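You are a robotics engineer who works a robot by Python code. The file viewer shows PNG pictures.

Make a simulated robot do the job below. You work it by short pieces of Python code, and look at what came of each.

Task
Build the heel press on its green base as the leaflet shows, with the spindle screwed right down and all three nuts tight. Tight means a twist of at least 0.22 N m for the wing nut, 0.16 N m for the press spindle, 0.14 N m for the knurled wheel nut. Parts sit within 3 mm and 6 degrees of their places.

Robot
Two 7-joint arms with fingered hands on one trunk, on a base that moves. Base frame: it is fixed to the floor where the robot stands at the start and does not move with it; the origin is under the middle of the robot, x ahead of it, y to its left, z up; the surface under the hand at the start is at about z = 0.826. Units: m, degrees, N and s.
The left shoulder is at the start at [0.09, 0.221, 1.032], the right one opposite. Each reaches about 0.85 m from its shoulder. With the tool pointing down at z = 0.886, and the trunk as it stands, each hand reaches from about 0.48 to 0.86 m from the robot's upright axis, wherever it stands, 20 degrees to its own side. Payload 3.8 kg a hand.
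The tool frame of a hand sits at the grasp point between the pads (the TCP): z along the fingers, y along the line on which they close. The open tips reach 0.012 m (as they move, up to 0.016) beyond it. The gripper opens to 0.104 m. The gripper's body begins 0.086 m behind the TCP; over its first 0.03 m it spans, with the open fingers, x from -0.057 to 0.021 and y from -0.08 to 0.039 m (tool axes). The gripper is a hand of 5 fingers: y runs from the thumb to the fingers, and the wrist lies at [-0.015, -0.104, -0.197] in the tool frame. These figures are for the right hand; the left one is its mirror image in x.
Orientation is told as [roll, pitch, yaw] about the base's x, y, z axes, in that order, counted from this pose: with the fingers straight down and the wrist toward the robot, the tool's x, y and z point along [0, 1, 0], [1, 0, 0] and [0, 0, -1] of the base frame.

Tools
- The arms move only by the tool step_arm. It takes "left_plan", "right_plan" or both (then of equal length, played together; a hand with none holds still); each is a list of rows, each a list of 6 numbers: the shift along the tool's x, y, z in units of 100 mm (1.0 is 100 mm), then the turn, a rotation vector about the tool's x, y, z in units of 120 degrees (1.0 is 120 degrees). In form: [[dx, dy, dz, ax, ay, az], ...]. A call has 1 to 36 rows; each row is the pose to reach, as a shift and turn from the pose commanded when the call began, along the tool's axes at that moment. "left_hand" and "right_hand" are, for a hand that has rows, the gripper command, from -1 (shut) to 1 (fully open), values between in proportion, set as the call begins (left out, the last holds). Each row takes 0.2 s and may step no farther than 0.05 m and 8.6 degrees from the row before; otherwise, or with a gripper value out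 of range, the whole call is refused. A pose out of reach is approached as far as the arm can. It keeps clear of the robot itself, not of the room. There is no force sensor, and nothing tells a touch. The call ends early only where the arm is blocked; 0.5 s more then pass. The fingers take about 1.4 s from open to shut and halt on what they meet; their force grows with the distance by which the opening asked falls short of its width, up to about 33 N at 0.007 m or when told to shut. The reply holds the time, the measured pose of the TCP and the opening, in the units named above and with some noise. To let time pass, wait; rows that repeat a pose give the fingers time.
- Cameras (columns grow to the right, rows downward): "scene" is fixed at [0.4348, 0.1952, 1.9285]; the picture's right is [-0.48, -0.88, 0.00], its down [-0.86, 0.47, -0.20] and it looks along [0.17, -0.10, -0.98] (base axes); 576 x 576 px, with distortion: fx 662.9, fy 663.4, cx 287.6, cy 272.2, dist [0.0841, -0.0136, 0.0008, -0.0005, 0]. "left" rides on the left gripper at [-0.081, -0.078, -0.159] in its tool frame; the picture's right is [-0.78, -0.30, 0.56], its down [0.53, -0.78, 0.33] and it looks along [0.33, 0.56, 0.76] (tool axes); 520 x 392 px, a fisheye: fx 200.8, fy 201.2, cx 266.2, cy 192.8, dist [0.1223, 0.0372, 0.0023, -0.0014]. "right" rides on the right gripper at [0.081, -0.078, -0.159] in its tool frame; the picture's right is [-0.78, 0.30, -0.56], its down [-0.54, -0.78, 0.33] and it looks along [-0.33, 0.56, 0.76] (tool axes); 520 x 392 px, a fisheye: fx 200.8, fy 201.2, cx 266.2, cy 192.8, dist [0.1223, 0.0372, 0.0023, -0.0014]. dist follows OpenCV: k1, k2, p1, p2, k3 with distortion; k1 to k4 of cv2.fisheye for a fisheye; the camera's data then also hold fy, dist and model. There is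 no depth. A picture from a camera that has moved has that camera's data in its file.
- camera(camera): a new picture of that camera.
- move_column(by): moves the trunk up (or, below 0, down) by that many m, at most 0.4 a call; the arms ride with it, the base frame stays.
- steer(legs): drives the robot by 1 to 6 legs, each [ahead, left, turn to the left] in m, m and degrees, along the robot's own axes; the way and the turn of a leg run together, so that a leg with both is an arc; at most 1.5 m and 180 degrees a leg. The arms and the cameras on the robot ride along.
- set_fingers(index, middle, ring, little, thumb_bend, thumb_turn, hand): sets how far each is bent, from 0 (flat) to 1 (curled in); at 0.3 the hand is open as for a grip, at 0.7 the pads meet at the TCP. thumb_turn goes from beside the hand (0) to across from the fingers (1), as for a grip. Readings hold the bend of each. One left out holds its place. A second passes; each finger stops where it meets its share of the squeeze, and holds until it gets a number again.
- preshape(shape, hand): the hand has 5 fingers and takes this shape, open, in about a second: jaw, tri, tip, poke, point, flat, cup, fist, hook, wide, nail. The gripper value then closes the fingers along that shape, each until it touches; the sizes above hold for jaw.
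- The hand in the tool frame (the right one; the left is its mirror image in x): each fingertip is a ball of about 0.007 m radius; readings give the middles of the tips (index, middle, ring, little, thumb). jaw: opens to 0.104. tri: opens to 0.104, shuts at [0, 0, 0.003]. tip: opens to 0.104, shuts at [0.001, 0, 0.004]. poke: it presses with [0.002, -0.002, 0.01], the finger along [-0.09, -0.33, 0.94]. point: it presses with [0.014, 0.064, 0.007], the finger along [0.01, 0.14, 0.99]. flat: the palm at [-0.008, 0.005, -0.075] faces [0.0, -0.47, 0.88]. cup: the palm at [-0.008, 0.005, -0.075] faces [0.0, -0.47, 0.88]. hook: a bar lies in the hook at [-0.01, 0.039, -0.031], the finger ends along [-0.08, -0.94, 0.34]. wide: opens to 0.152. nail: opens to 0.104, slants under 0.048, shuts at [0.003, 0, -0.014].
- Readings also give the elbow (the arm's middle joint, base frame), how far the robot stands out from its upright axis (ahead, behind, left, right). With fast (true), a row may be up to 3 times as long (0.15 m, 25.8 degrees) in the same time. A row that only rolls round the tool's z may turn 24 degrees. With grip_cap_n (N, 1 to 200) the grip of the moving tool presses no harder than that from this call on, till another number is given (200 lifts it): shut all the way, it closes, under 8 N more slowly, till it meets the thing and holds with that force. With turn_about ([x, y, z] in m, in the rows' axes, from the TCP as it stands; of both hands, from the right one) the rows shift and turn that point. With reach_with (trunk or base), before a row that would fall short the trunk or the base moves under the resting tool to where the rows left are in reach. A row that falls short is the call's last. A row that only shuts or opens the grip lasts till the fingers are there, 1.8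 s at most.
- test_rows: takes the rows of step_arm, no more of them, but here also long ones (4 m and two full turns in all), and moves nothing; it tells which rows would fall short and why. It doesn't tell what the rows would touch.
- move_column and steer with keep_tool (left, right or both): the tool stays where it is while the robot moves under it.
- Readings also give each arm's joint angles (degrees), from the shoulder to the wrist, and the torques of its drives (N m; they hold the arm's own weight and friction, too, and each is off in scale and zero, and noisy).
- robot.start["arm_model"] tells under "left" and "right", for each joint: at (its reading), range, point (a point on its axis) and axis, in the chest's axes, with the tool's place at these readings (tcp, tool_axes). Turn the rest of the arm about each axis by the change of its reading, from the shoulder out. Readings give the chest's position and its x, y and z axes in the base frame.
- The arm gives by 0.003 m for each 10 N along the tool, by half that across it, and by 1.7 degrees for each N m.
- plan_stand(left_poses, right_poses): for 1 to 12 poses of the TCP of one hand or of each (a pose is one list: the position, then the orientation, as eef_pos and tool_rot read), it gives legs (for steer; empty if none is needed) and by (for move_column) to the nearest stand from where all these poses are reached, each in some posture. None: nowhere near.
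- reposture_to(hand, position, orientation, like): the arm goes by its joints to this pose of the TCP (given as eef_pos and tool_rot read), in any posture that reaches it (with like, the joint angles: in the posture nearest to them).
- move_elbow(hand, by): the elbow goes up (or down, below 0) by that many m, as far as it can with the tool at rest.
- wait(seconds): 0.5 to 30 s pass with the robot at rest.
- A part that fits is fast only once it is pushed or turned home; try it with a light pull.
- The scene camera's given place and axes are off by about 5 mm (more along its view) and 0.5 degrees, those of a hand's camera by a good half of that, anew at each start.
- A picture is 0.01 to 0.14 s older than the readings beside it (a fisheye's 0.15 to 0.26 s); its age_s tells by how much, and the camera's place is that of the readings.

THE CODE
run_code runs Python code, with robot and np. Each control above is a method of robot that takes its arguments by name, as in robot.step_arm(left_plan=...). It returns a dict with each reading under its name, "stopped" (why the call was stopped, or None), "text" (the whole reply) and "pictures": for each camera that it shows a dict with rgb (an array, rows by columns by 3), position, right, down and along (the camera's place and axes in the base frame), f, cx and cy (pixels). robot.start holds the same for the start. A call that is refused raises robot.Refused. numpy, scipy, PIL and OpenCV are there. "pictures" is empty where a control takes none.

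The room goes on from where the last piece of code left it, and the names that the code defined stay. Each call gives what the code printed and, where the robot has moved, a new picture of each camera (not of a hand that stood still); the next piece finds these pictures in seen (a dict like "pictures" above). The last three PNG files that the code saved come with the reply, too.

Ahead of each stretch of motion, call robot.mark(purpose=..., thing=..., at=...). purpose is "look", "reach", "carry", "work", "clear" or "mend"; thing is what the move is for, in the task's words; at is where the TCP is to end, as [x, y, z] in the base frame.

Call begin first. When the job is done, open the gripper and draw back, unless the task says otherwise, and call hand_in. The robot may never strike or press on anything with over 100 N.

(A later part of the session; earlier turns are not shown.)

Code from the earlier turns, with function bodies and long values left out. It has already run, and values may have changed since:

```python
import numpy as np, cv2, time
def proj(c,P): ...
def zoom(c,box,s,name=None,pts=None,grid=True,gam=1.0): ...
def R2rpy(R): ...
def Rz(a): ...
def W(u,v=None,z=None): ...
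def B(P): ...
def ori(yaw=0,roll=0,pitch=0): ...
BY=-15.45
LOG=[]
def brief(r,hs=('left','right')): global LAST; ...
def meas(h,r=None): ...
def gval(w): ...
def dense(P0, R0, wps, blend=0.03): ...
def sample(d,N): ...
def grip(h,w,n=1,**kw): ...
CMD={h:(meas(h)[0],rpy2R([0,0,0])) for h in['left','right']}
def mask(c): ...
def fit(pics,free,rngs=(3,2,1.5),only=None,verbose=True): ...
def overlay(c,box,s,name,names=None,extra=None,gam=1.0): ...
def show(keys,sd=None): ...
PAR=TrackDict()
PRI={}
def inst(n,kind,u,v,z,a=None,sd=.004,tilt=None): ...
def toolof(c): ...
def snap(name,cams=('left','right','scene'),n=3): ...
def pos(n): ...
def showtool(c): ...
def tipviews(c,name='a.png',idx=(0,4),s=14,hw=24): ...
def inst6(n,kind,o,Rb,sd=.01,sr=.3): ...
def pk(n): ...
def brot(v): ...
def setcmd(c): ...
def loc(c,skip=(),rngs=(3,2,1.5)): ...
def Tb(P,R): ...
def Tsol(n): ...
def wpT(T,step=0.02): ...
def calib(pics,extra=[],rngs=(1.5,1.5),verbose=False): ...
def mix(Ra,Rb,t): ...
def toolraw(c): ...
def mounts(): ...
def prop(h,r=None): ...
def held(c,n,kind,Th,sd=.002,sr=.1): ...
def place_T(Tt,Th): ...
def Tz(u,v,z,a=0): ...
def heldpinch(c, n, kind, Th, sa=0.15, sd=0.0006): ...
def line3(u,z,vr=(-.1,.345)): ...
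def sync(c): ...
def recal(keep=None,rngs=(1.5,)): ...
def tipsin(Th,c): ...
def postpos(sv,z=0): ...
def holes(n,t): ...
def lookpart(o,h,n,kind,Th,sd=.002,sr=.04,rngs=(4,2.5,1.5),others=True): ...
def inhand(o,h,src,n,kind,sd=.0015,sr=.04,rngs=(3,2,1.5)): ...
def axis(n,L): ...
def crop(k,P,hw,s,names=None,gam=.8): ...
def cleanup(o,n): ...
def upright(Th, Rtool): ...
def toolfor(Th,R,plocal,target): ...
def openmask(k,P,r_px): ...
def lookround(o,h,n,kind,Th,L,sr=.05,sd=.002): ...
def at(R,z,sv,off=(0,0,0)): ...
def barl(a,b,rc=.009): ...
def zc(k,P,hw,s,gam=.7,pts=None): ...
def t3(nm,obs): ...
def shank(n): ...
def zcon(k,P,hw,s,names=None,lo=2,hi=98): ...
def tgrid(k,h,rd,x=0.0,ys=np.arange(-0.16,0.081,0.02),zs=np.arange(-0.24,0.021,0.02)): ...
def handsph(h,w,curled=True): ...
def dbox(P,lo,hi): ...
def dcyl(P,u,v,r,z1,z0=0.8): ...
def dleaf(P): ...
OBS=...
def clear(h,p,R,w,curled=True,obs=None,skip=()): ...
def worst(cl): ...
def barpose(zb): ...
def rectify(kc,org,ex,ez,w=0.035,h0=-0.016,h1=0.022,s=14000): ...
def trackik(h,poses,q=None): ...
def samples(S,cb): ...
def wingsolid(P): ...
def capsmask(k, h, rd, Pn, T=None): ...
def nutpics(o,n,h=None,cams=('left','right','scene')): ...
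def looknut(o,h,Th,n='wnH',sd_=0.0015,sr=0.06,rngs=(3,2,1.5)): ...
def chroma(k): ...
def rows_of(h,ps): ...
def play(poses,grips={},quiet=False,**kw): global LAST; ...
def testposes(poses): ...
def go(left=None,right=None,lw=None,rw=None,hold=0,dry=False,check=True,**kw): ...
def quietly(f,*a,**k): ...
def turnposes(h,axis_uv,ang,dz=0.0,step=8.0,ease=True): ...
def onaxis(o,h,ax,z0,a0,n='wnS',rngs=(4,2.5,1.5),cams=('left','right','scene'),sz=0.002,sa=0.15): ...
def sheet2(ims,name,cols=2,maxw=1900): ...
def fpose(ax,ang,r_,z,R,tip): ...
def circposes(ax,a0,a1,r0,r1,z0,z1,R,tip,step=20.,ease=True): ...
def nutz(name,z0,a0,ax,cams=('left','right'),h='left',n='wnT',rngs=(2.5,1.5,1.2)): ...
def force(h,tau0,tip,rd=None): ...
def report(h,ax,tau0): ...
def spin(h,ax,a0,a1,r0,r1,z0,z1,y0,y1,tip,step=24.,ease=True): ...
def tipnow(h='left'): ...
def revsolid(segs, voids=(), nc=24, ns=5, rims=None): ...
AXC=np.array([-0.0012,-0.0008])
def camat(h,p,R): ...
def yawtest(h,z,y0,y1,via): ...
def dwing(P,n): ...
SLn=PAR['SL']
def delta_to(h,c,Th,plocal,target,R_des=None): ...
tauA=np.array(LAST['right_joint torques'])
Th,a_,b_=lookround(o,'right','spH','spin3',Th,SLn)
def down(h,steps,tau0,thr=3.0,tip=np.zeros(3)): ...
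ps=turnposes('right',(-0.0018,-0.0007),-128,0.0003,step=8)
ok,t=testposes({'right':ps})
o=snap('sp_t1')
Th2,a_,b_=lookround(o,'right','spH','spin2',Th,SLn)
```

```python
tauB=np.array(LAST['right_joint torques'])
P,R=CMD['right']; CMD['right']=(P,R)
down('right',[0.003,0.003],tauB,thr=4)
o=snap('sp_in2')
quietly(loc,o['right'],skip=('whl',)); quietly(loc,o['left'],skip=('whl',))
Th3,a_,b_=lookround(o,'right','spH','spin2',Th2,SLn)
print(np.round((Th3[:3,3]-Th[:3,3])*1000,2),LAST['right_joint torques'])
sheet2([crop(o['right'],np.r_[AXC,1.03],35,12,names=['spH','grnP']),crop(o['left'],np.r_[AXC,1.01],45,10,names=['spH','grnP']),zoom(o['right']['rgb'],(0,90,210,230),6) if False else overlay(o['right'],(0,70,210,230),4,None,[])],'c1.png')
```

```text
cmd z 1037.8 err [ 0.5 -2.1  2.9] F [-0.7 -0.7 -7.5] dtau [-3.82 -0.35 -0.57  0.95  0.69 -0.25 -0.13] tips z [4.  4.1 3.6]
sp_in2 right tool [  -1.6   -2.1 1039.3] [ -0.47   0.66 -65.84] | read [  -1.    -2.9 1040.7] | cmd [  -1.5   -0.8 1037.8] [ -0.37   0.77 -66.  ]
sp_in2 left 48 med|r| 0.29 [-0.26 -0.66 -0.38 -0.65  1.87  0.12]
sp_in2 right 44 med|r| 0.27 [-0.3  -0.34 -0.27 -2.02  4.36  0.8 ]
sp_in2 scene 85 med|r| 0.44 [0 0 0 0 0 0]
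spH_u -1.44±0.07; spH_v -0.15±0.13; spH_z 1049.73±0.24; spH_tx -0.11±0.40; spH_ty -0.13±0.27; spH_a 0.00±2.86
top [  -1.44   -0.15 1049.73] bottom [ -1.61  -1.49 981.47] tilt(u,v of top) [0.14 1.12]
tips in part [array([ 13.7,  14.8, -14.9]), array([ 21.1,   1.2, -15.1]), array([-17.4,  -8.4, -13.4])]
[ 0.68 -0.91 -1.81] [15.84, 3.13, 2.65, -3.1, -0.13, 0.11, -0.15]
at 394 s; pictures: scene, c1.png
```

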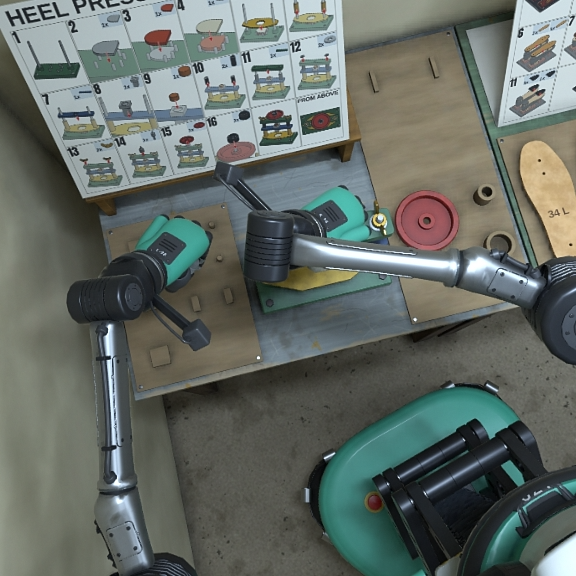

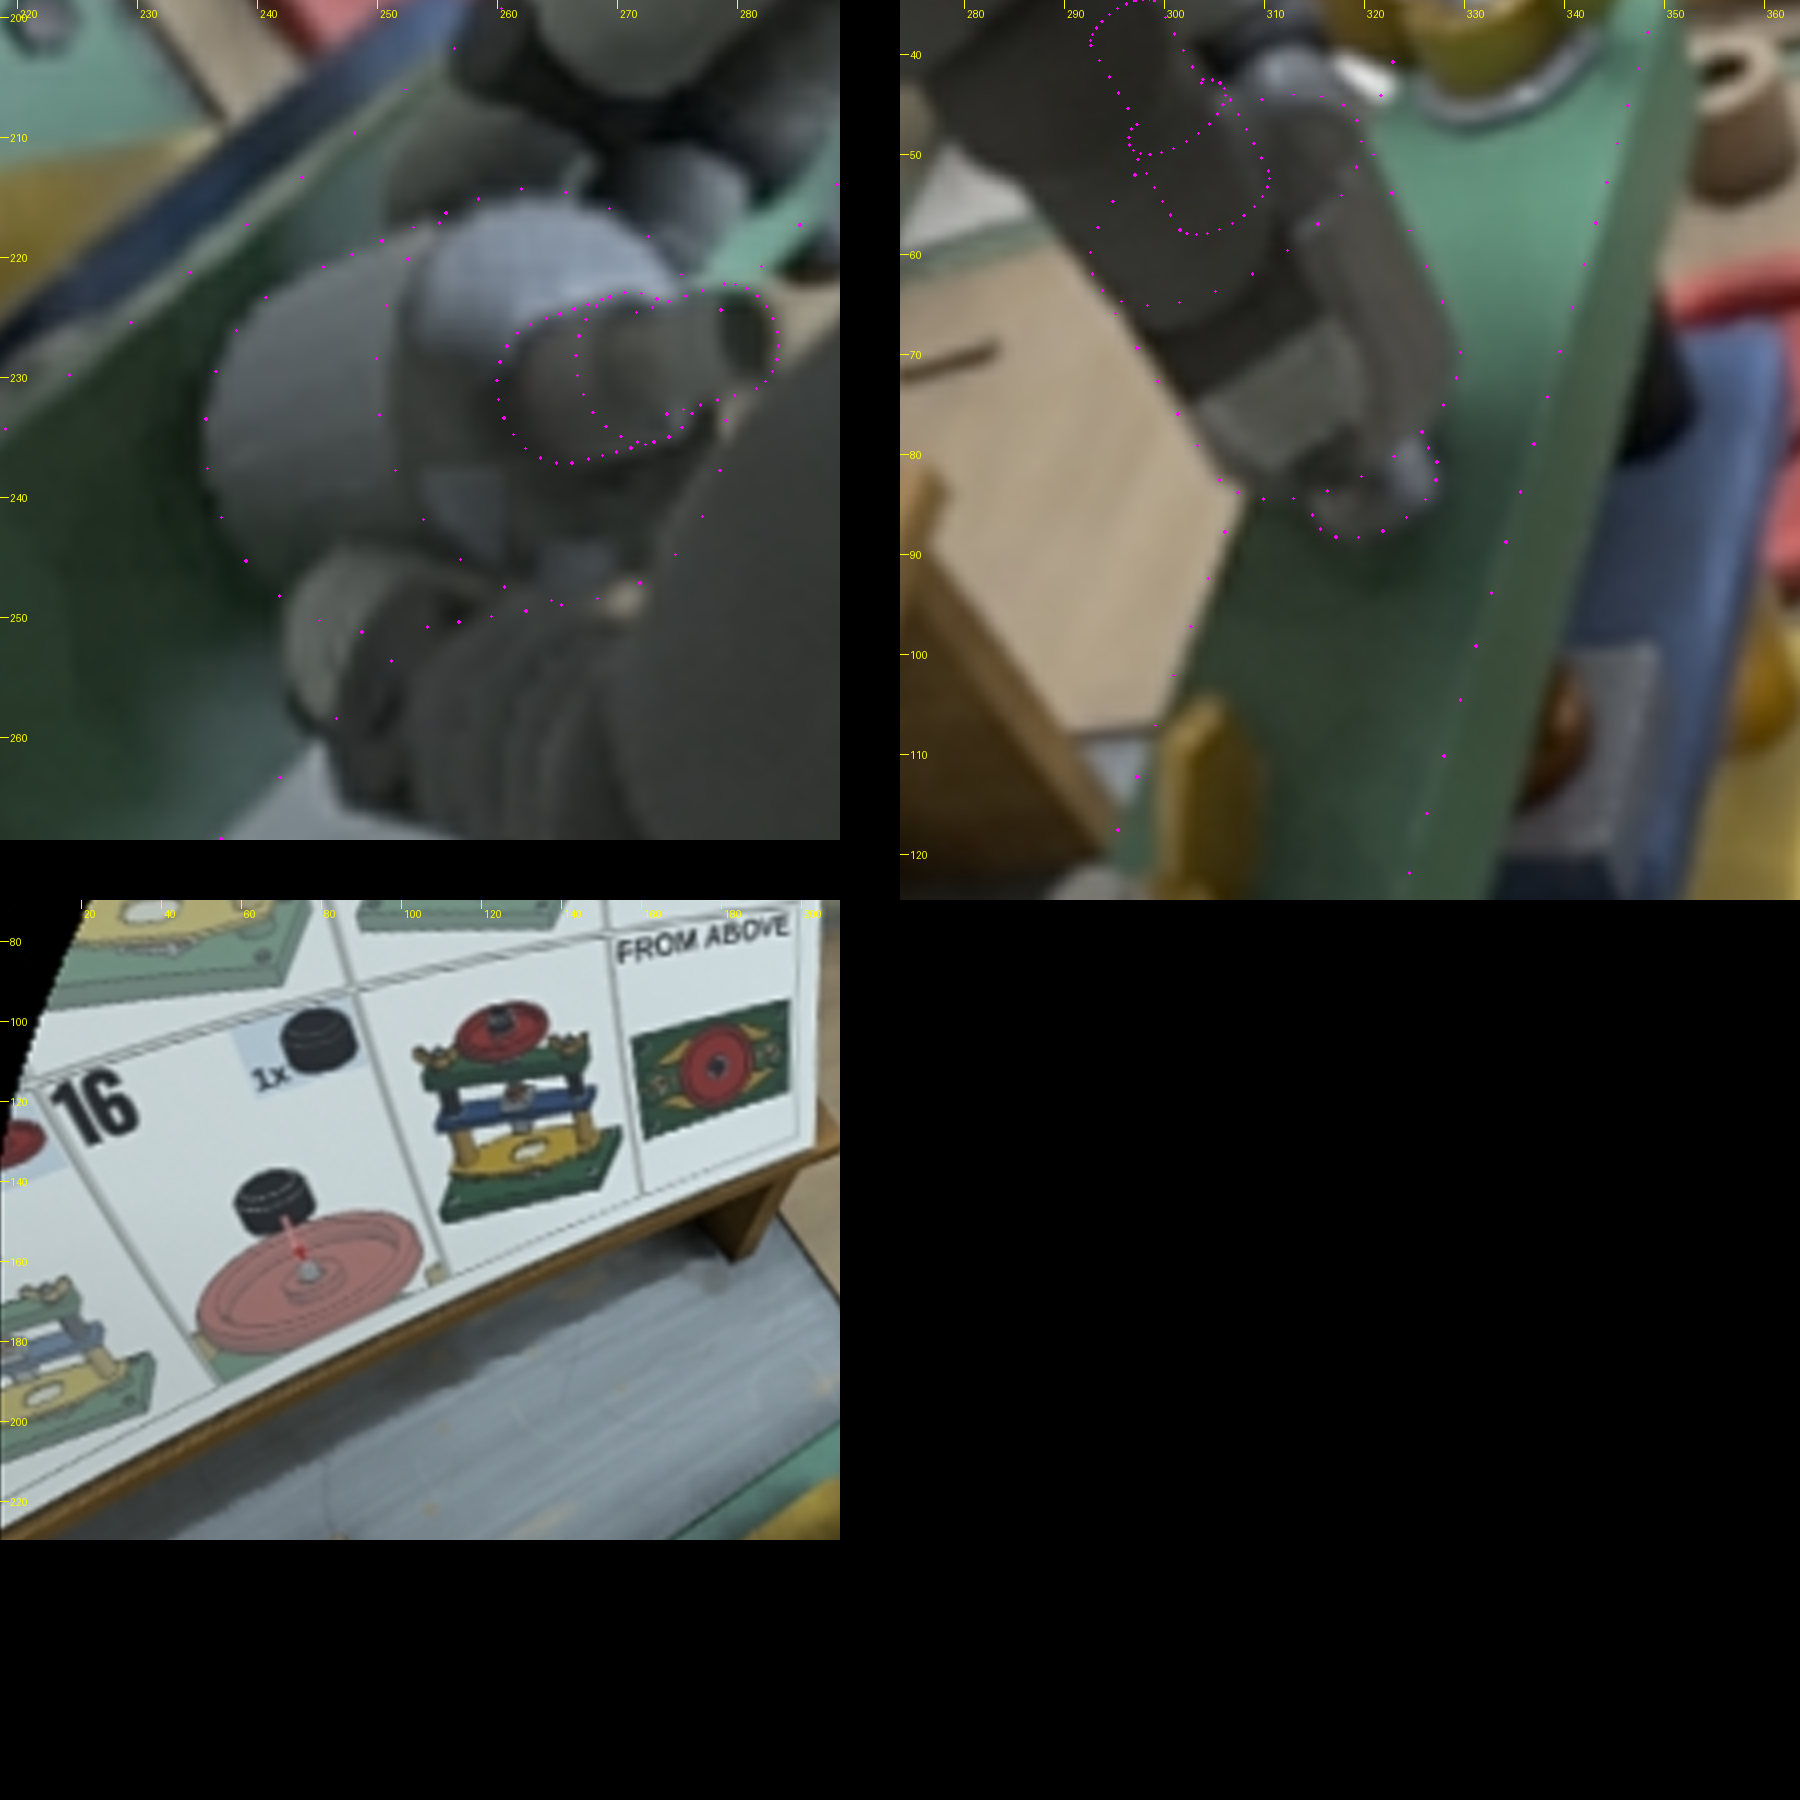

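```python
def seq(h,wps,start=None):
    d=dense(*(start or CMD[h]),wps); N=max(1,int(np.ceil(d[3][-1]-1e-6))); return sample(d,N)
def padto(ps,N,first=None,k=0): 
    ps=[first]*k+list(ps); return ps+[ps[-1]]*(N-len(ps))
def handpts(h,P,R,w):
    S,N=handsph(h,w); return B(P)+S[:,:3]@(Rz(-BY)@R).T,S[:,3],N
def between(pl,pr,wl=0.04,wr=0.04):
    a,ra,na=handpts('left',*pl,wl); b,rb,nb=handpts('right',*pr,wr)
    d=np.linalg.norm(a[:,None]-b[None],axis=2)-ra[:,None]-rb[None]; i,j=np.unravel_index(d.argmin(),d.shape); return round(d.min()*1000),na[i],nb[j]
ZT=1.0495
def setspn(zt): OBS['spn']=lambda P:np.minimum(dcyl(P,*AXC,0.016,zt,1.0),dcyl(P,*AXC,0.0056,zt+0.023,1.0))
setspn(ZT)
PR2=np.array([0.005,-0.19,1.01]); RR2=ori(45,0,0)
pr,Rr=B(CMD['right'][0]),CMD['right'][1]
psR=seq('right',[(pr+[0,0,0.004],Rr,0.004),(pr+[0,0,0.058],mix(Rr,RR2,0.12),0.02,0.012),((0.003,-0.15,1.09),mix(Rr,RR2,0.7),0.04,0.04),(PR2,RR2,0.03)])
Y0=115.
psL=seq('left',[((0.0,0.175,1.095),ori(-20,0,0),0.03,0.03),((-0.001,0.03,1.108),ori(65,0,0),0.04,0.02),(np.r_[AXC,1.098],ori(90,0,0),0.03,0.01),(np.r_[AXC,ZT+0.008],ori(Y0,0,0),0.012)])
print(len(psR),len(psL))
for k in (6,8,10):
    N=len(psL)+k; A=padto(psL,N,CMD['left'],k); Bq=padto(psR,N)
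    print(k,N,min(between(a,b) for a,b in zip(A,Bq)))
print([worst(clear('left',B(P),R,0.046)) for P,R in psL])
print([worst(clear('right',B(P),R,0.046)) for P,R in psR])
k=camat('right',PR2,RR2); print([proj(k,W(-0.001,-0.001,z)).round() for z in(1.0,1.08)],B(k['position']))
print(min(between((W(np.r_[AXC,1.03]),ori(y,0,0)),(W(PR2),RR2)) for y in range(-120,121,10)))
print(testposes({'left':A,'right':Bq})[1][:300])
```

```text
19 22
6 28 (43, 'cam', 'cam')
8 30 (66, 'cam', 'wrist')
10 32 (66, 'cam', 'wrist')
[('wnL', 41.4, 'fing'), ('wnL', 48.0, 'fing'), ('wnL', 59.2, 'fing'), ('wnL', 66.1, 'fing'), ('wnL', 67.7, 'fing'), ('wnL', 66.5, 'fing'), ('wnL', 64.5, 'fing'), ('wnL', 63.5, 'fing'), ('wnL', 63.4, 'fing'), ('wnL', 62.7, 'fing'), ('spn', 57.8, 'thumb'), ('spn', 44.2, 'thumb'), ('spn', 33.2, 'thumb'), ('spn', 26.1, 'thumb'), ('spn', 22.9, 'thumb'), ('spn', 21.7, 'thumb'), ('spn', 22.9, 'thumb'), ('spn', 23.0, 'thumb'), ('spn', 19.0, 'thumb'), ('spn', 16.3, 'thumb'), ('spn', 10.0, 'thumb'), ('spn', 8.3, 'thumb')]
[('spn', 7.7, 'thumb'), ('spn', 7.7, 'thumb'), ('spn', 7.7, 'thumb'), ('spn', 10.5, 'thumb'), ('spn', 18.9, 'thumb'), ('spn', 20.9, 'thumb'), ('spn', 18.5, 'thumb'), ('spn', 27.5, 'thumb'), ('spn', 43.9, 'thumb'), ('wnR', 50.9, 'fing'), ('wnR', 50.6, 'thumb'), ('wnR', 55.8, 'thumb'), ('wnR', 59.7, 'fing'), ('wnR', 61.2, 'fing'), ('wnR', 61.4, 'fing'), ('green', 54.6, 'fing'), ('green', 50.1, 'fing'), ('green', 49.9, 'fing'), ('green', 49.6, 'fing')]
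[array([204.,  82.]), array([233.,  23.])] [-0.1074 -0.1879  1.169 ]
(53, 'cam', 'cam')
every row is in reach
left fingertips at the last pose, as now bent (base frame): [[0.622, 0.035, 1.055], [0.612, 0.028, 1.105], [0.597, 0.022, 1.113], [0.585, 0.019, 1.12], [0.627, 0.03, 1.099]]
right fingertips at the last pose, as now bent (base frame): [[0.588, -0.136, 1.006], [0.597, -0.149, 1.
at 394 s; pictures: scene
```

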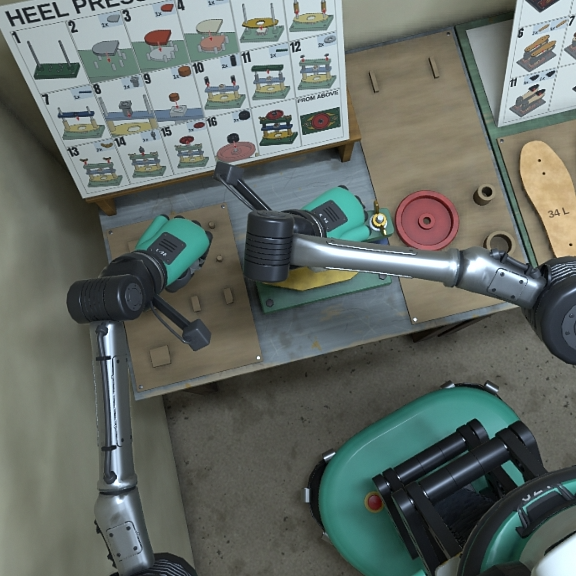

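```python
robot.mark(purpose="reach", thing="press spindle", at=list(W(np.r_[AXC,ZT-0.006])))
r=robot.preshape(shape='tri',hand='left'); brief(r,['left'])
k=9; N=len(psL)+k+2
A=padto(psL,N,CMD['left'],k); Bq=padto(psR,N,(CMD['right'][0]+[0,0,0.0025],CMD['right'][1]),2)
print(min(between(a,b) for a,b in zip(A,Bq)))
play({'left':A,'right':Bq},{'left':gval(0.046),'right':gval(0.046)})
def lookspn(name,zt,cams=('left','right','scene'),showim=True):
    o=snap(name,cams)
    for h in('left','right'):
        if h in o: quietly(loc,o[h],skip=('whl',))
    inst('spS','spin2',AXC[0],AXC[1],zt,sd=.001,tilt=0.01); PRI['spS_z']=(zt,0.003)
    pics=[]
    for cam,c in o.items():
        c['sol']=[x for x in c['sol'] if x!='spS']+['spS']
        c['mask']=c['mask']|capsmask(c,'left',c['rd'],np.r_[AXC,zt],toolof(o['left'])) if cam!='left' and 'mask' in c else c.get('mask',mask(c)); pics.append(c)
    sd,M=quietly(fit,pics,pk('spS'),(3,2,1.5,1.2),only=['spS']); show(pk('spS'),sd); showtool(o['left'])
    if showim: sheet2([crop(o['right'],np.r_[AXC,1.03],40,11,names=['spS','grnP']),crop(o['left'],np.r_[AXC,1.04],40,11,names=['spS','grnP'])],'c1.png')
    return o,PAR['spS_z']
o,ZT=lookspn('sp_L0',ZT)
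```

```text
t 395.0 stopped None
left [-0.0014  0.1857  1.0112] [  0.2   -0.1  -44.85] w 0.0968 q [102.  53. -84.  77. 112. -69. -39.] el [-0.39  0.29  1.16]
(66, 'cam', 'wrist')
t 402.5 stopped None
left [-0.0014 -0.0005  1.0592] [ -0.2    0.3  114.95] w 0.045 q [ 126.   -4. -120.   54.  110. -115.  144.] el [-0.26  0.06  1.27]
right [ 0.0072 -0.1905  1.0097] [-0.3   0.1  44.95] w 0.046 q [ 114.   59.  -98.  117.  -99.   60. -147.] el [-0.18 -0.58  1.19]
  err mm [-0.2  0.3  1.7] deg [-0.19 -0.31 -0.05]
  err mm [ 2.2 -0.5 -0.3] deg [-0.28 -0.14 -0.05]
spS_u -1.05±0.09; spS_v -0.63±0.11; spS_z 1049.87±0.11; spS_tx -0.01±0.29; spS_ty 0.09±0.25
sp_L0 left tool [  -0.4   -0.5 1059.3] [ -0.06   0.09 115.2 ] | read [  -1.4   -0.5 1059.2] | cmd [  -1.2   -0.8 1057.5] [  0.   0. 115.]
at 403 s; pictures: scene, right, left, c1.png
```

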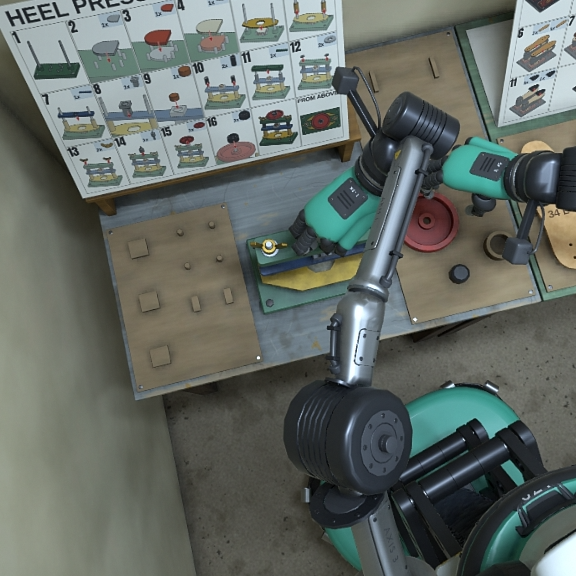

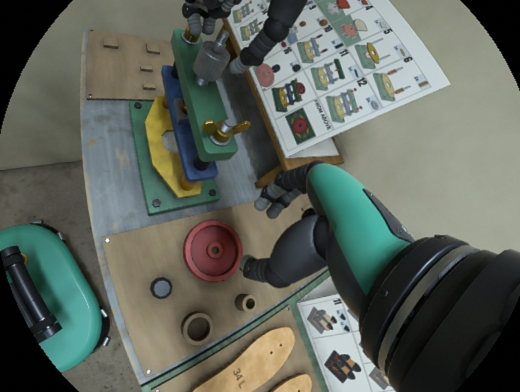

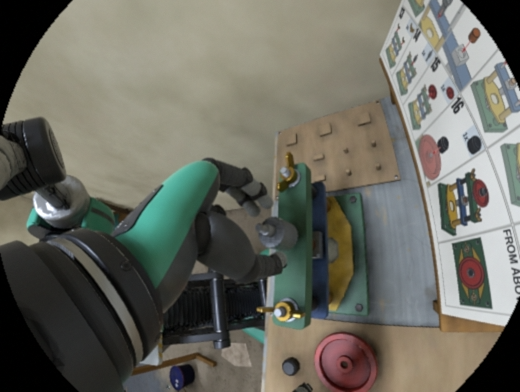

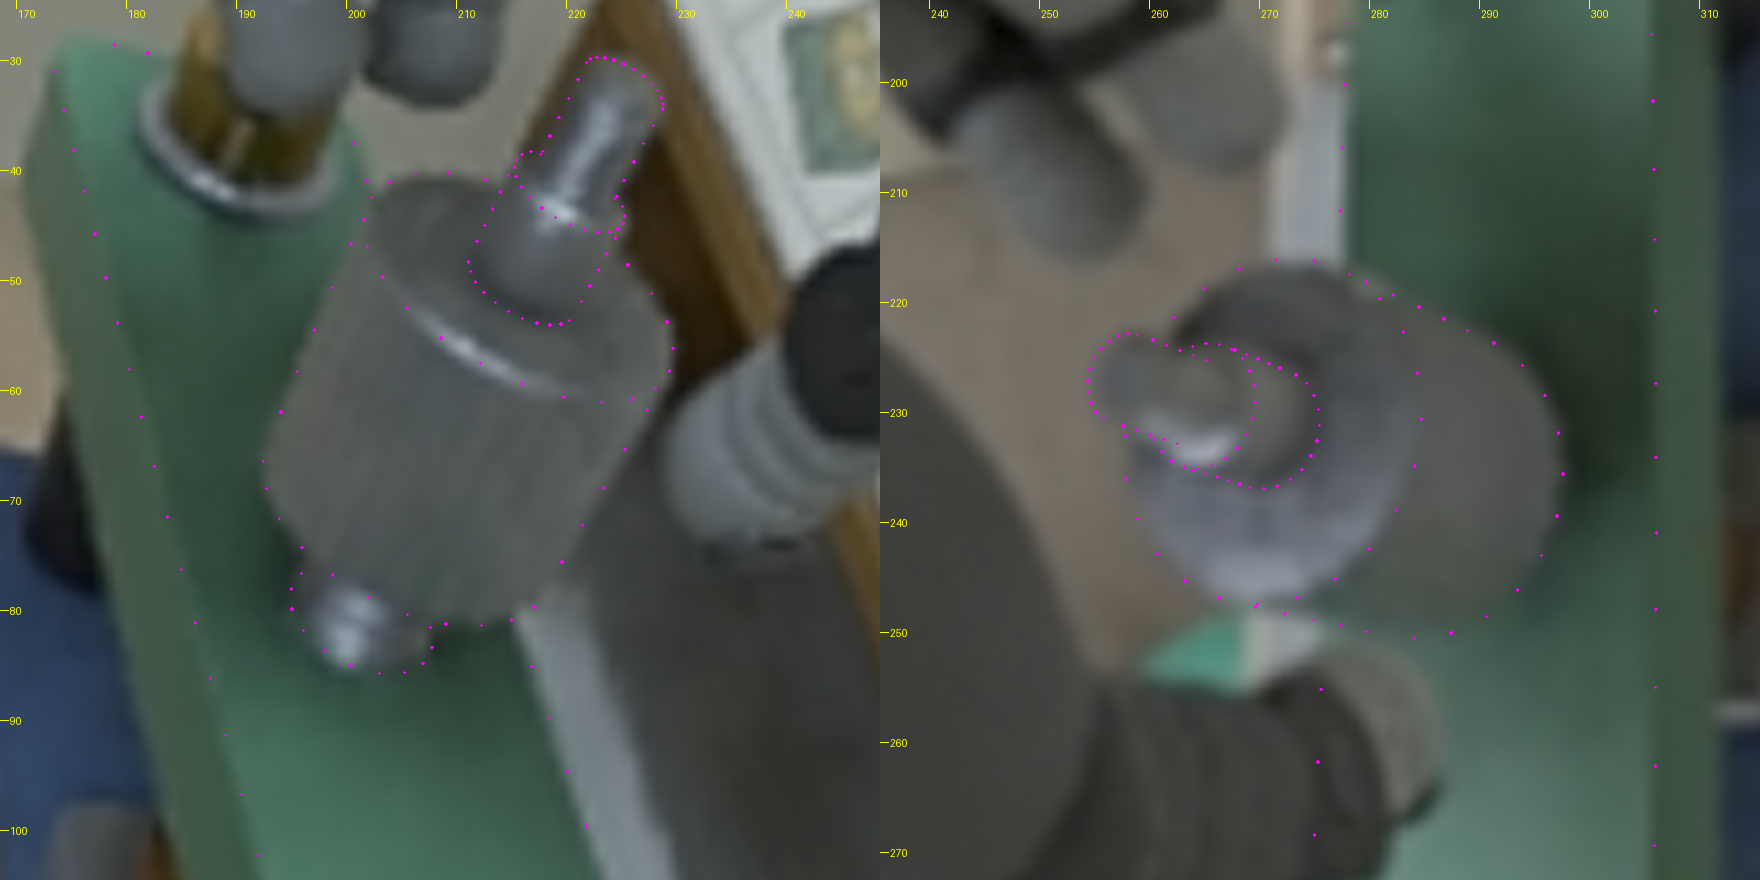

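```python
def rollposes(y0,y1,z0,z1,step=16.,ax=None,zprof=None):
    ax=AXC if ax is None else ax
    n=int(np.ceil(abs(y1-y0)/step+1.0)); w=np.ones(n)
    if n>4: w[0]=w[-1]=0.55; w[1]=w[-2]=0.95
    s=np.cumsum(w)/w.sum()
    return [(W(np.r_[ax,z0+(z1-z0)*t+(0 if zprof is None else zprof(t))]),ori(y0+(y1-y0)*t,0,0)) for t in s]
def stat(h='left'):
    P,R=meas(h); print('t %.1f'%LAST['t'],'err',np.round((B(P)-B(CMD[h][0]))*1000,1),'z %.1f'%(P[2]*1000),'yaw %.1f'%(R2rpy(R)[2]-BY),'w',LAST[h+'_width'],'tau',LAST[h+'_joint torques'],'tips',np.round(np.array(LAST[h+'_fingertips'])[[0,1,4]]*1000,1).tolist())
go(left=[(np.r_[AXC,1.042],ori(115,0,0),0.008)],quiet=True); stat()
grip('left',0.0,n=3,grip_cap_n=15); stat()
robot.mark(purpose="work", thing="press spindle", at=list(W(np.r_[AXC,1.029])))
ps=rollposes(115,-110,1.042,1.0395)
try:
    play({'left':ps},quiet=True)
except robot.Refused as e: print('refused',e)
stat()
o,ZT=lookspn('sp_L1',ZT-0.002)
```

```text
t 403.4 err [-0.6  0.8  1.8] z 1043.8 yaw 115.0 w 0.045 tau [13.66, 1.6, 4.06, -3.75, -0.43, -0.48, -0.03] tips [[-8.9, 30.5, 4.2], [9.6, 29.2, 3.6], [-1.1, -31.5, 3.1]]
t 405.1 stopped None
left [-0.0014 -0.0003  1.0433] [ -0.1    0.3  114.95] w 0.0248 q [ 124.   -3. -117.   55.  107. -115.  146.] el [-0.26  0.06  1.26]
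  err mm [-0.2  0.5  1.3] deg [-0.23 -0.22 -0.05]
t 405.1 err [-0.2  0.5  1.3] z 1043.3 yaw 115.0 w 0.0248 tau [14.59, 1.81, 4.01, -3.94, -0.62, -0.78, -0.06] tips [[-9.4, 19.5, 4.3], [9.1, 19.2, 3.5], [-0.4, -19.7, 3.3]]
t 408.8 err [ 0.6 -0.  -0.1] z 1039.4 yaw -109.8 w 0.0242 tau [15.45, -2.05, 5.92, 0.58, 1.01, -0.23, -0.06] tips [[-9.4, 19.5, 4.3], [8.5, 18.8, 3.0], [-2.0, -20.4, 3.1]]
spS_u -1.15±0.13; spS_v -0.64±0.16; spS_z 1047.44±0.23; spS_tx -0.36±0.42; spS_ty 0.16±0.36
sp_L1 left tool [  -1.1   -0.6 1040.6] [   0.28   -0.21 -109.53] | read [  -0.6   -0.8 1039.4] | cmd [  -1.2   -0.8 1039.5] [   0.    0. -110.]
at 409 s; pictures: scene, left, c1.png
```

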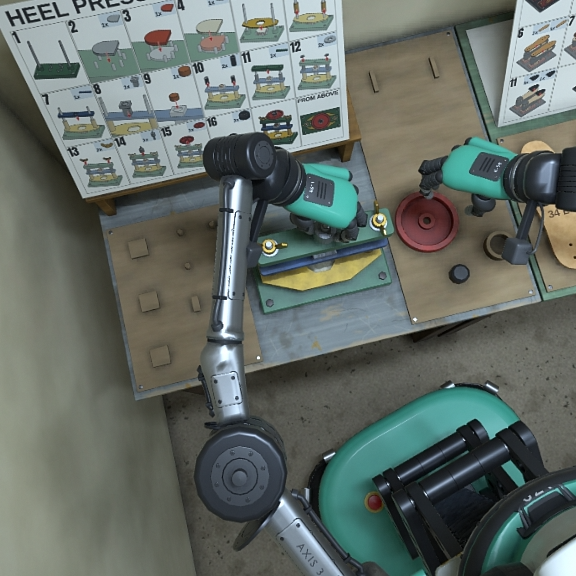

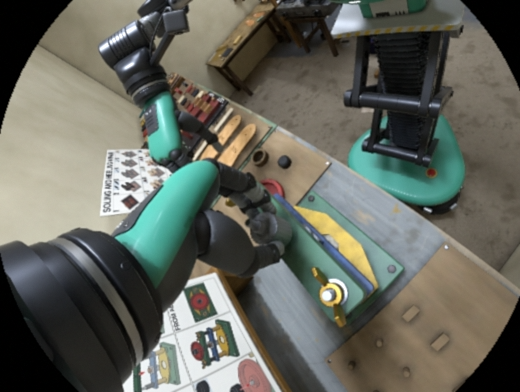

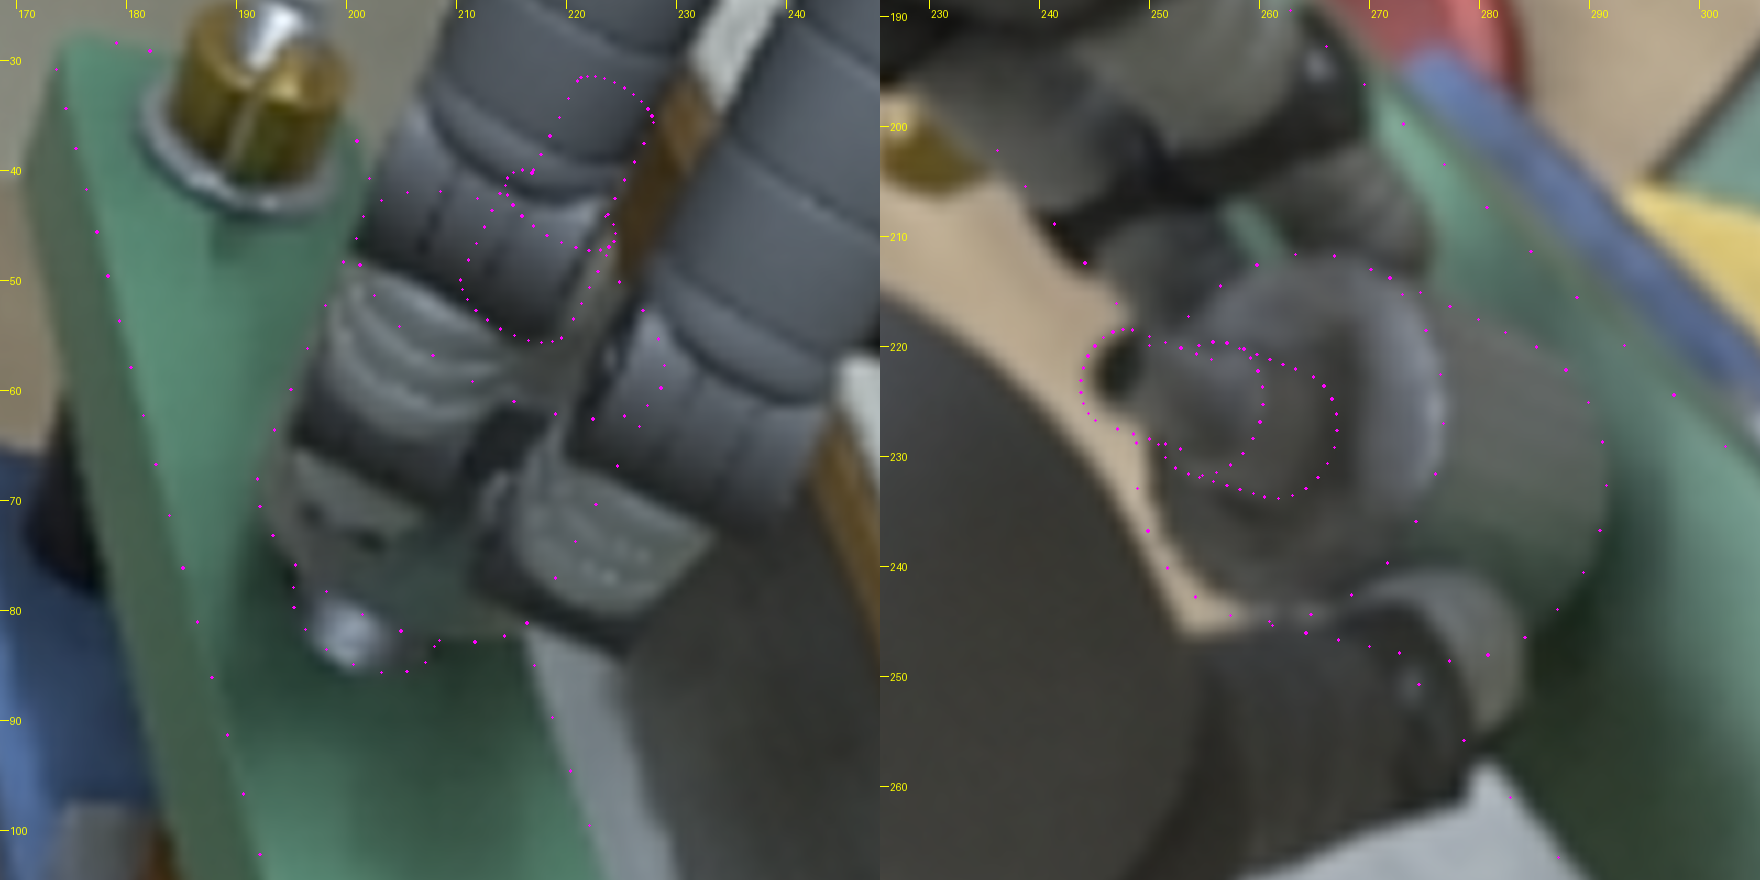

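```python
YA,YB=112.,-112.
def windback(zt,y1=YA,w=0.044,lift=0.0,dg=0.0075):
    P,R=CMD['left']; y0=(R2rpy(R)[2]-BY+180)%360-180
    ps=[(P+[0,0,0.0005],R)]+rollposes(y0,y1,P[2]+0.0005,zt-dg,step=23.,zprof=(lambda t:lift*min(1,t/0.08,(1-t)/0.3)))
    cl=min((worst(clear('left',B(p),r_,w,skip=('spn',))) for p,r_ in ps),key=lambda c:c[1])
    if cl[1]<3: raise RuntimeError(cl)
    play({'left':ps},{'left':gval(w)},quiet=True); return cl
def stroke(y1,dz,cap=15,step=20.):
    P,R=CMD['left']; y0=(R2rpy(R)[2]-BY+180)%360-180
    ps=[(P,R)]+rollposes(y0,y1,P[2],P[2]-dz,step=step)
    play({'left':ps},{'left':-1},quiet=True,grip_cap_n=cap)
print(windback(ZT)); stat()
o,ZT=lookspn('sp_L1b',ZT,showim=False)
stroke(YB,0.0025); stat()
print(windback(ZT-0.0025)); stat()
o,ZT=lookspn('sp_L2b',ZT-0.0025)
```

```text
('wnL', 11.5, 'thumb')
t 412.7 err [-2.  -0.   0.3] z 1040.2 yaw 112.1 w 0.0435 tau [14.7, 1.85, 4.31, -3.93, -0.48, -0.52, -0.07] tips [[-9.3, 29.1, 4.1], [9.1, 30.1, 3.6], [-0.1, -29.5, 2.7]]
spS_u -1.22±0.09; spS_v -0.31±0.11; spS_z 1047.20±0.12; spS_tx 0.30±0.32; spS_ty -0.01±0.26
sp_L1b left tool [  -0.4   -0.4 1041.1] [  0.14   0.14 111.76] | read [  -3.2   -0.8 1040.2] | cmd [  -1.2   -0.8 1039.9] [  0.   0. 112.]
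t 416.8 err [-1.   0.9  0.2] z 1037.6 yaw -111.8 w 0.0242 tau [15.49, -2.43, 6.32, 0.59, 0.92, 0.07, -0.09] tips [[-8.6, 18.6, 3.5], [9.0, 18.4, 3.2], [-0.1, -20.0, 2.4]]
('wnL', 9.7, 'thumb')
t 420.5 err [ 0.3 -1.5  0.9] z 1038.1 yaw 112.4 w 0.0448 tau [13.86, 0.92, 4.27, -4.1, -0.48, -0.58, -0.11] tips [[-9.9, 28.9, 3.5], [7.3, 28.9, 3.4], [1.3, -30.5, 3.3]]
spS_u -1.05±0.08; spS_v -0.53±0.10; spS_z 1044.77±0.11; spS_tx 0.36±0.28; spS_ty 0.22±0.25
sp_L2b left tool [  -0.4   -0.6 1038.8] [  0.01   0.09 111.87] | read [  -0.9   -2.3 1038.1] | cmd [  -1.2   -0.8 1037.2] [  0.   0. 112.]
at 420 s; pictures: scene, left, c1.png
```

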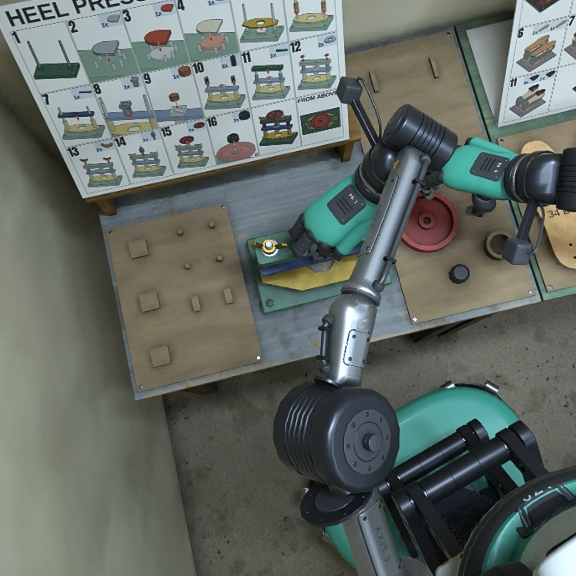

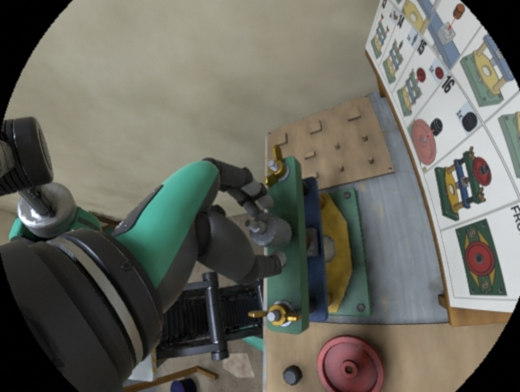

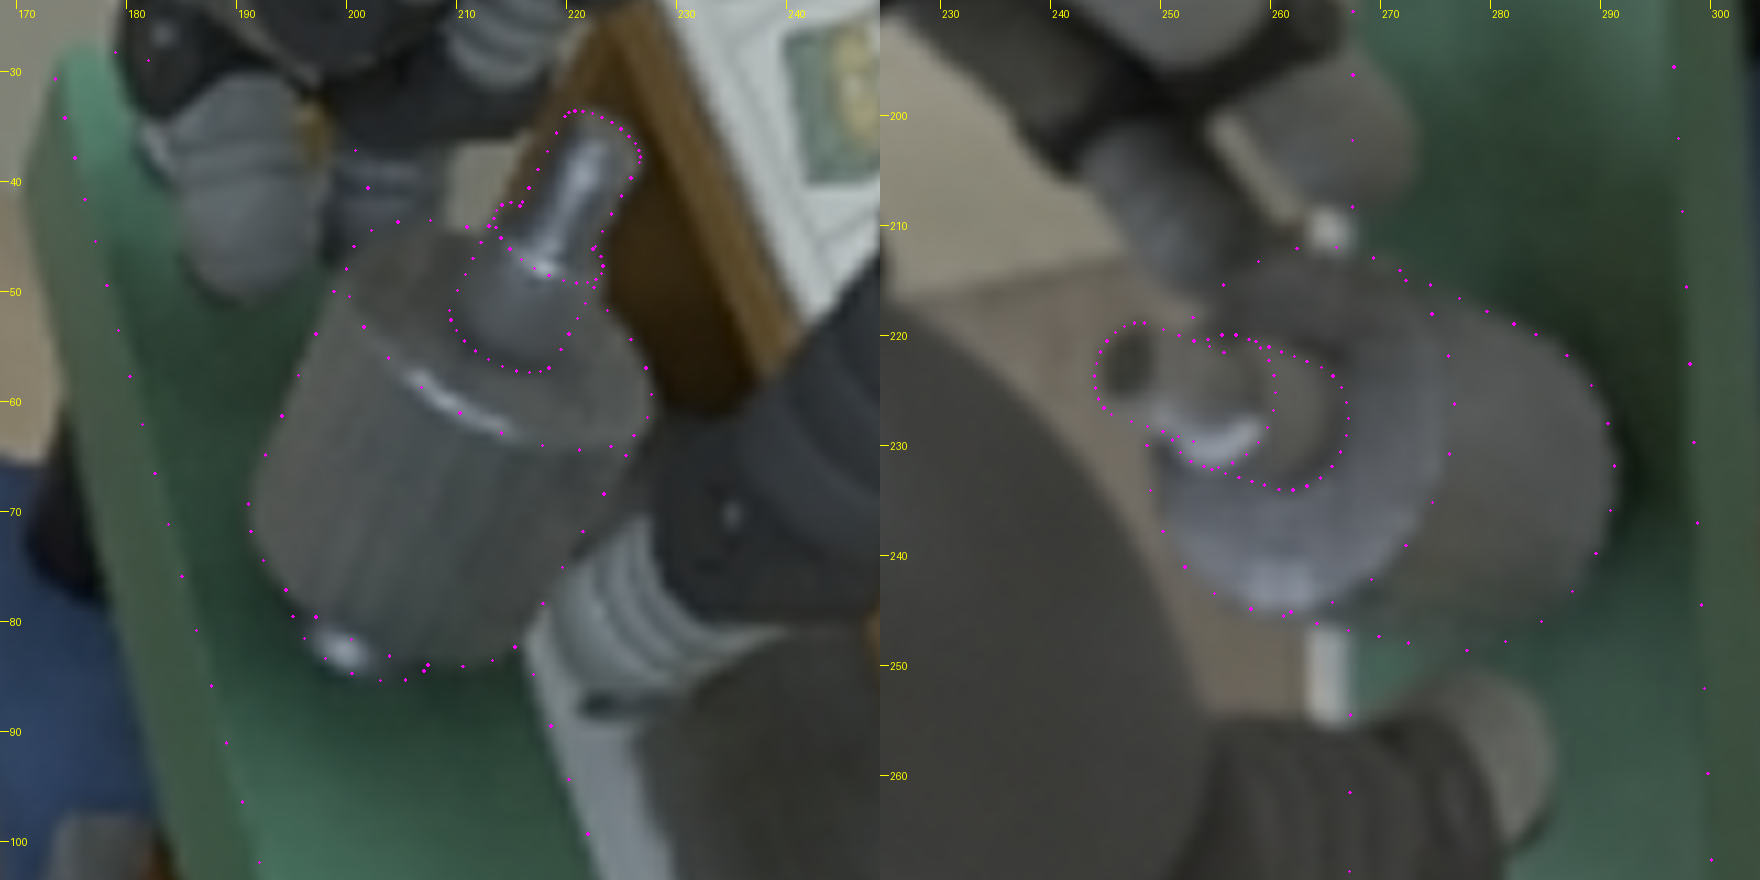

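```python
BASE7=[[15.45,-2.05,5.92,0.58,1.01,-0.23,-0.06],[15.49,-2.43,6.32,0.59,0.92,0.07,-0.09]]
for i in range(3):
    stroke(YB,0.0025); stat(); BASE7.append(LAST['left_joint torques'])
    if i==0:
        r=robot.camera(camera='scene'); print([k for k in r.keys()]); print(r.get('left_joint torques'))
    dg=0.0065 if i<2 else 0.0055
    print(windback(ZT-0.0025,lift=0.003 if i else 0.0,dg=dg)); stat()
    z0=ZT; o,ZT=lookspn('sp_L%db'%(i+3),ZT-0.0025,showim=(i==2))
    if z0-ZT<0.0018: print('less advance'); break
```

```text
t 424.8 err [-0.2 -0.9  1.7] z 1036.4 yaw -111.9 w 0.0251 tau [15.82, -1.79, 5.82, -0.24, 0.7, 0.29, -0.15] tips [[-9.6, 18.9, 3.6], [9.0, 17.8, 3.4], [0.3, -21.1, 3.1]]
['stopped', 'text', 'taken', 'pictures']
None
('wnL', 7.3, 'thumb')
t 428.5 err [-0.2  0.   0.8] z 1036.6 yaw 112.1 w 0.0447 tau [13.78, 0.8, 4.55, -4.16, -0.37, -0.6, -0.11] tips [[-8.5, 28.6, 3.9], [8.6, 29.2, 2.8], [0.7, -30.4, 2.9]]
spS_u -1.33±0.08; spS_v -0.67±0.10; spS_z 1042.50±0.12; spS_tx 0.43±0.28; spS_ty 0.15±0.26
sp_L3b left tool [   0.2   -0.7 1037.4] [ -0.13   0.01 111.9 ] | read [  -1.4   -0.8 1036.6] | cmd [  -1.2   -0.8 1035.8] [  0.   0. 112.]
t 432.4 err [-0.2  0.3  0.6] z 1033.9 yaw -111.8 w 0.0251 tau [14.99, -1.39, 6.52, -0.46, 0.66, 0.29, -0.17] tips [[-10.3, 19.3, 4.3], [8.5, 19.9, 3.2], [-0.7, -18.9, 3.1]]
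('wnL', 8.6, 'thumb')
t 436.1 err [0.1 1.  1. ] z 1034.5 yaw 112.4 w 0.0447 tau [14.1, 1.1, 4.13, -3.45, -0.53, -0.47, -0.08] tips [[-8.7, 29.3, 3.4], [7.5, 28.6, 3.8], [-0.6, -30.3, 2.7]]
spS_u -0.95±0.08; spS_v -0.29±0.10; spS_z 1039.74±0.12; spS_tx 0.36±0.28; spS_ty 0.31±0.25
sp_L4b left tool [   0.4   -0.3 1035.2] [  0.05   0.11 111.94] | read [  -1.1    0.2 1034.5] | cmd [  -1.2   -0.8 1033.5] [  0.   0. 112.]
t 440.0 err [-0.4  0.9 -0.1] z 1030.9 yaw -112.1 w 0.0237 tau [15.9, -2.02, 6.39, -0.74, 0.59, 0.56, -0.23] tips [[-9.1, 18.7, 3.7], [9.5, 19.4, 3.9], [-1.0, -19.8, 3.6]]
Traceback (most recent call last):
  File "code207", line 7, in <module>
    print(windback(ZT-0.0025,lift=0.003 if i else 0.0,dg=dg)); stat()
          ~~~~~~~~^^^^^^^^^^^^^^^^^^^^^^^^^^^^^^^^^^^^^^^^^^
  File "code206", line 7, in windback
    play({'left':ps},{'left':gval(w)},quiet=True); return cl
    ~~~~^^^^^^^^^^^^^^^^^^^^^^^^^^^^^^^^^^^^^^^^^
  File "code145", line 16, in play
    r=robot.step_arm(**args)
Refused: row 2 steps farther than a row can; nothing moved
at 440 s; pictures: scene, left
```

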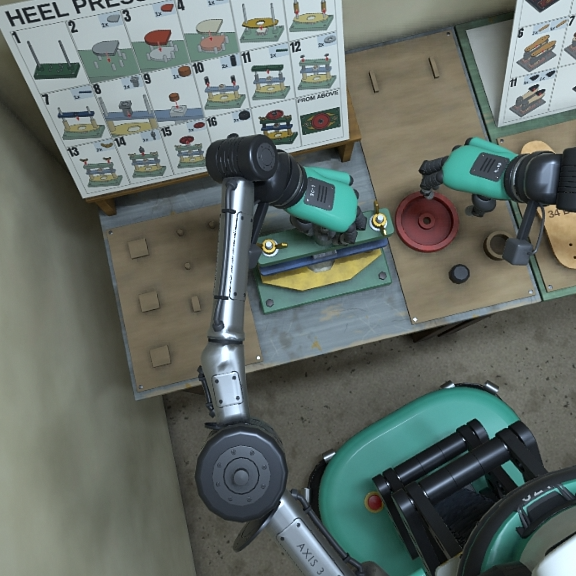

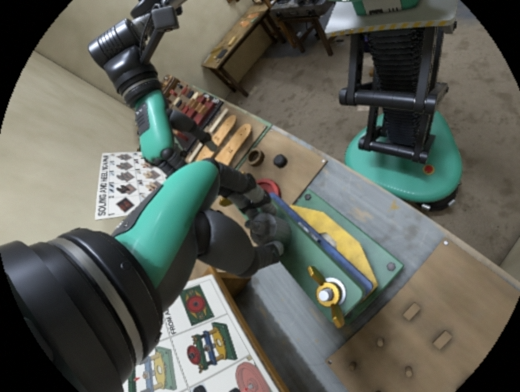

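```python
print([ (l['t'],l['left_joint angles']) for l in LOG[-12:] if abs(l['left_tool_rot'][2]+127)<3])
def windback(zt,y1=YA,w=0.044,lift=0.0,dg=0.0075):
    P,R=CMD['left']; y0=(R2rpy(R)[2]-BY+180)%360-180
    ps=[(P+[0,0,0.001],R)]+rollposes(y0,y1,P[2]+0.001,zt-dg,step=23.)
    n=len(ps); lf=np.minimum(np.minimum(np.arange(n)*0.0011,(n-1-np.arange(n))*0.0009),lift)
    ps=[(p+[0,0,d],r_) for (p,r_),d in zip(ps,lf)]
    cl=min((worst(clear('left',B(p),r_,w,skip=('spn',))) for p,r_ in ps),key=lambda c:c[1])
    if cl[1]<3: raise RuntimeError(cl)
    play({'left':ps},{'left':gval(w)},quiet=True); return cl
print(windback(ZT-0.0025,lift=0.003,dg=0.0055)); stat()
o,ZT=lookspn('sp_L5b',ZT-0.0025)
```

```text
[(408.8, [105.2, 18.3, -86.4, 51.4, 129.3, -97.9, -86.2]), (416.8, [105.2, 17.8, -86.6, 50.5, 129.8, -98.9, -88.5]), (424.8, [105.3, 17.4, -87.6, 50.1, 130.0, -98.6, -88.9]), (432.4, [105.6, 17.8, -87.7, 50.8, 130.0, -98.4, -88.8]), (440.0, [105.9, 17.9, -88.7, 51.2, 130.6, -97.9, -89.0])]
('wnL', 6.2, 'thumb')
t 443.8 err [0.7 1.2 1.9] z 1033.6 yaw 112.3 w 0.0451 tau [14.64, 1.74, 4.32, -3.5, -0.52, -0.52, -0.09] tips [[-8.9, 28.9, 4.0], [9.2, 29.4, 3.8], [-0.1, -30.5, 3.5]]
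spS_u -1.10±0.08; spS_v -0.44±0.10; spS_z 1037.28±0.13; spS_tx 0.45±0.29; spS_ty 0.66±0.27
sp_L5b left tool [   0.3   -1.1 1033.8] [ -0.1    0.31 111.93] | read [  -0.5    0.4 1033.6] | cmd [  -1.2   -0.8 1031.7] [  0.   0. 112.]
at 444 s; pictures: scene, left, c1.png
```

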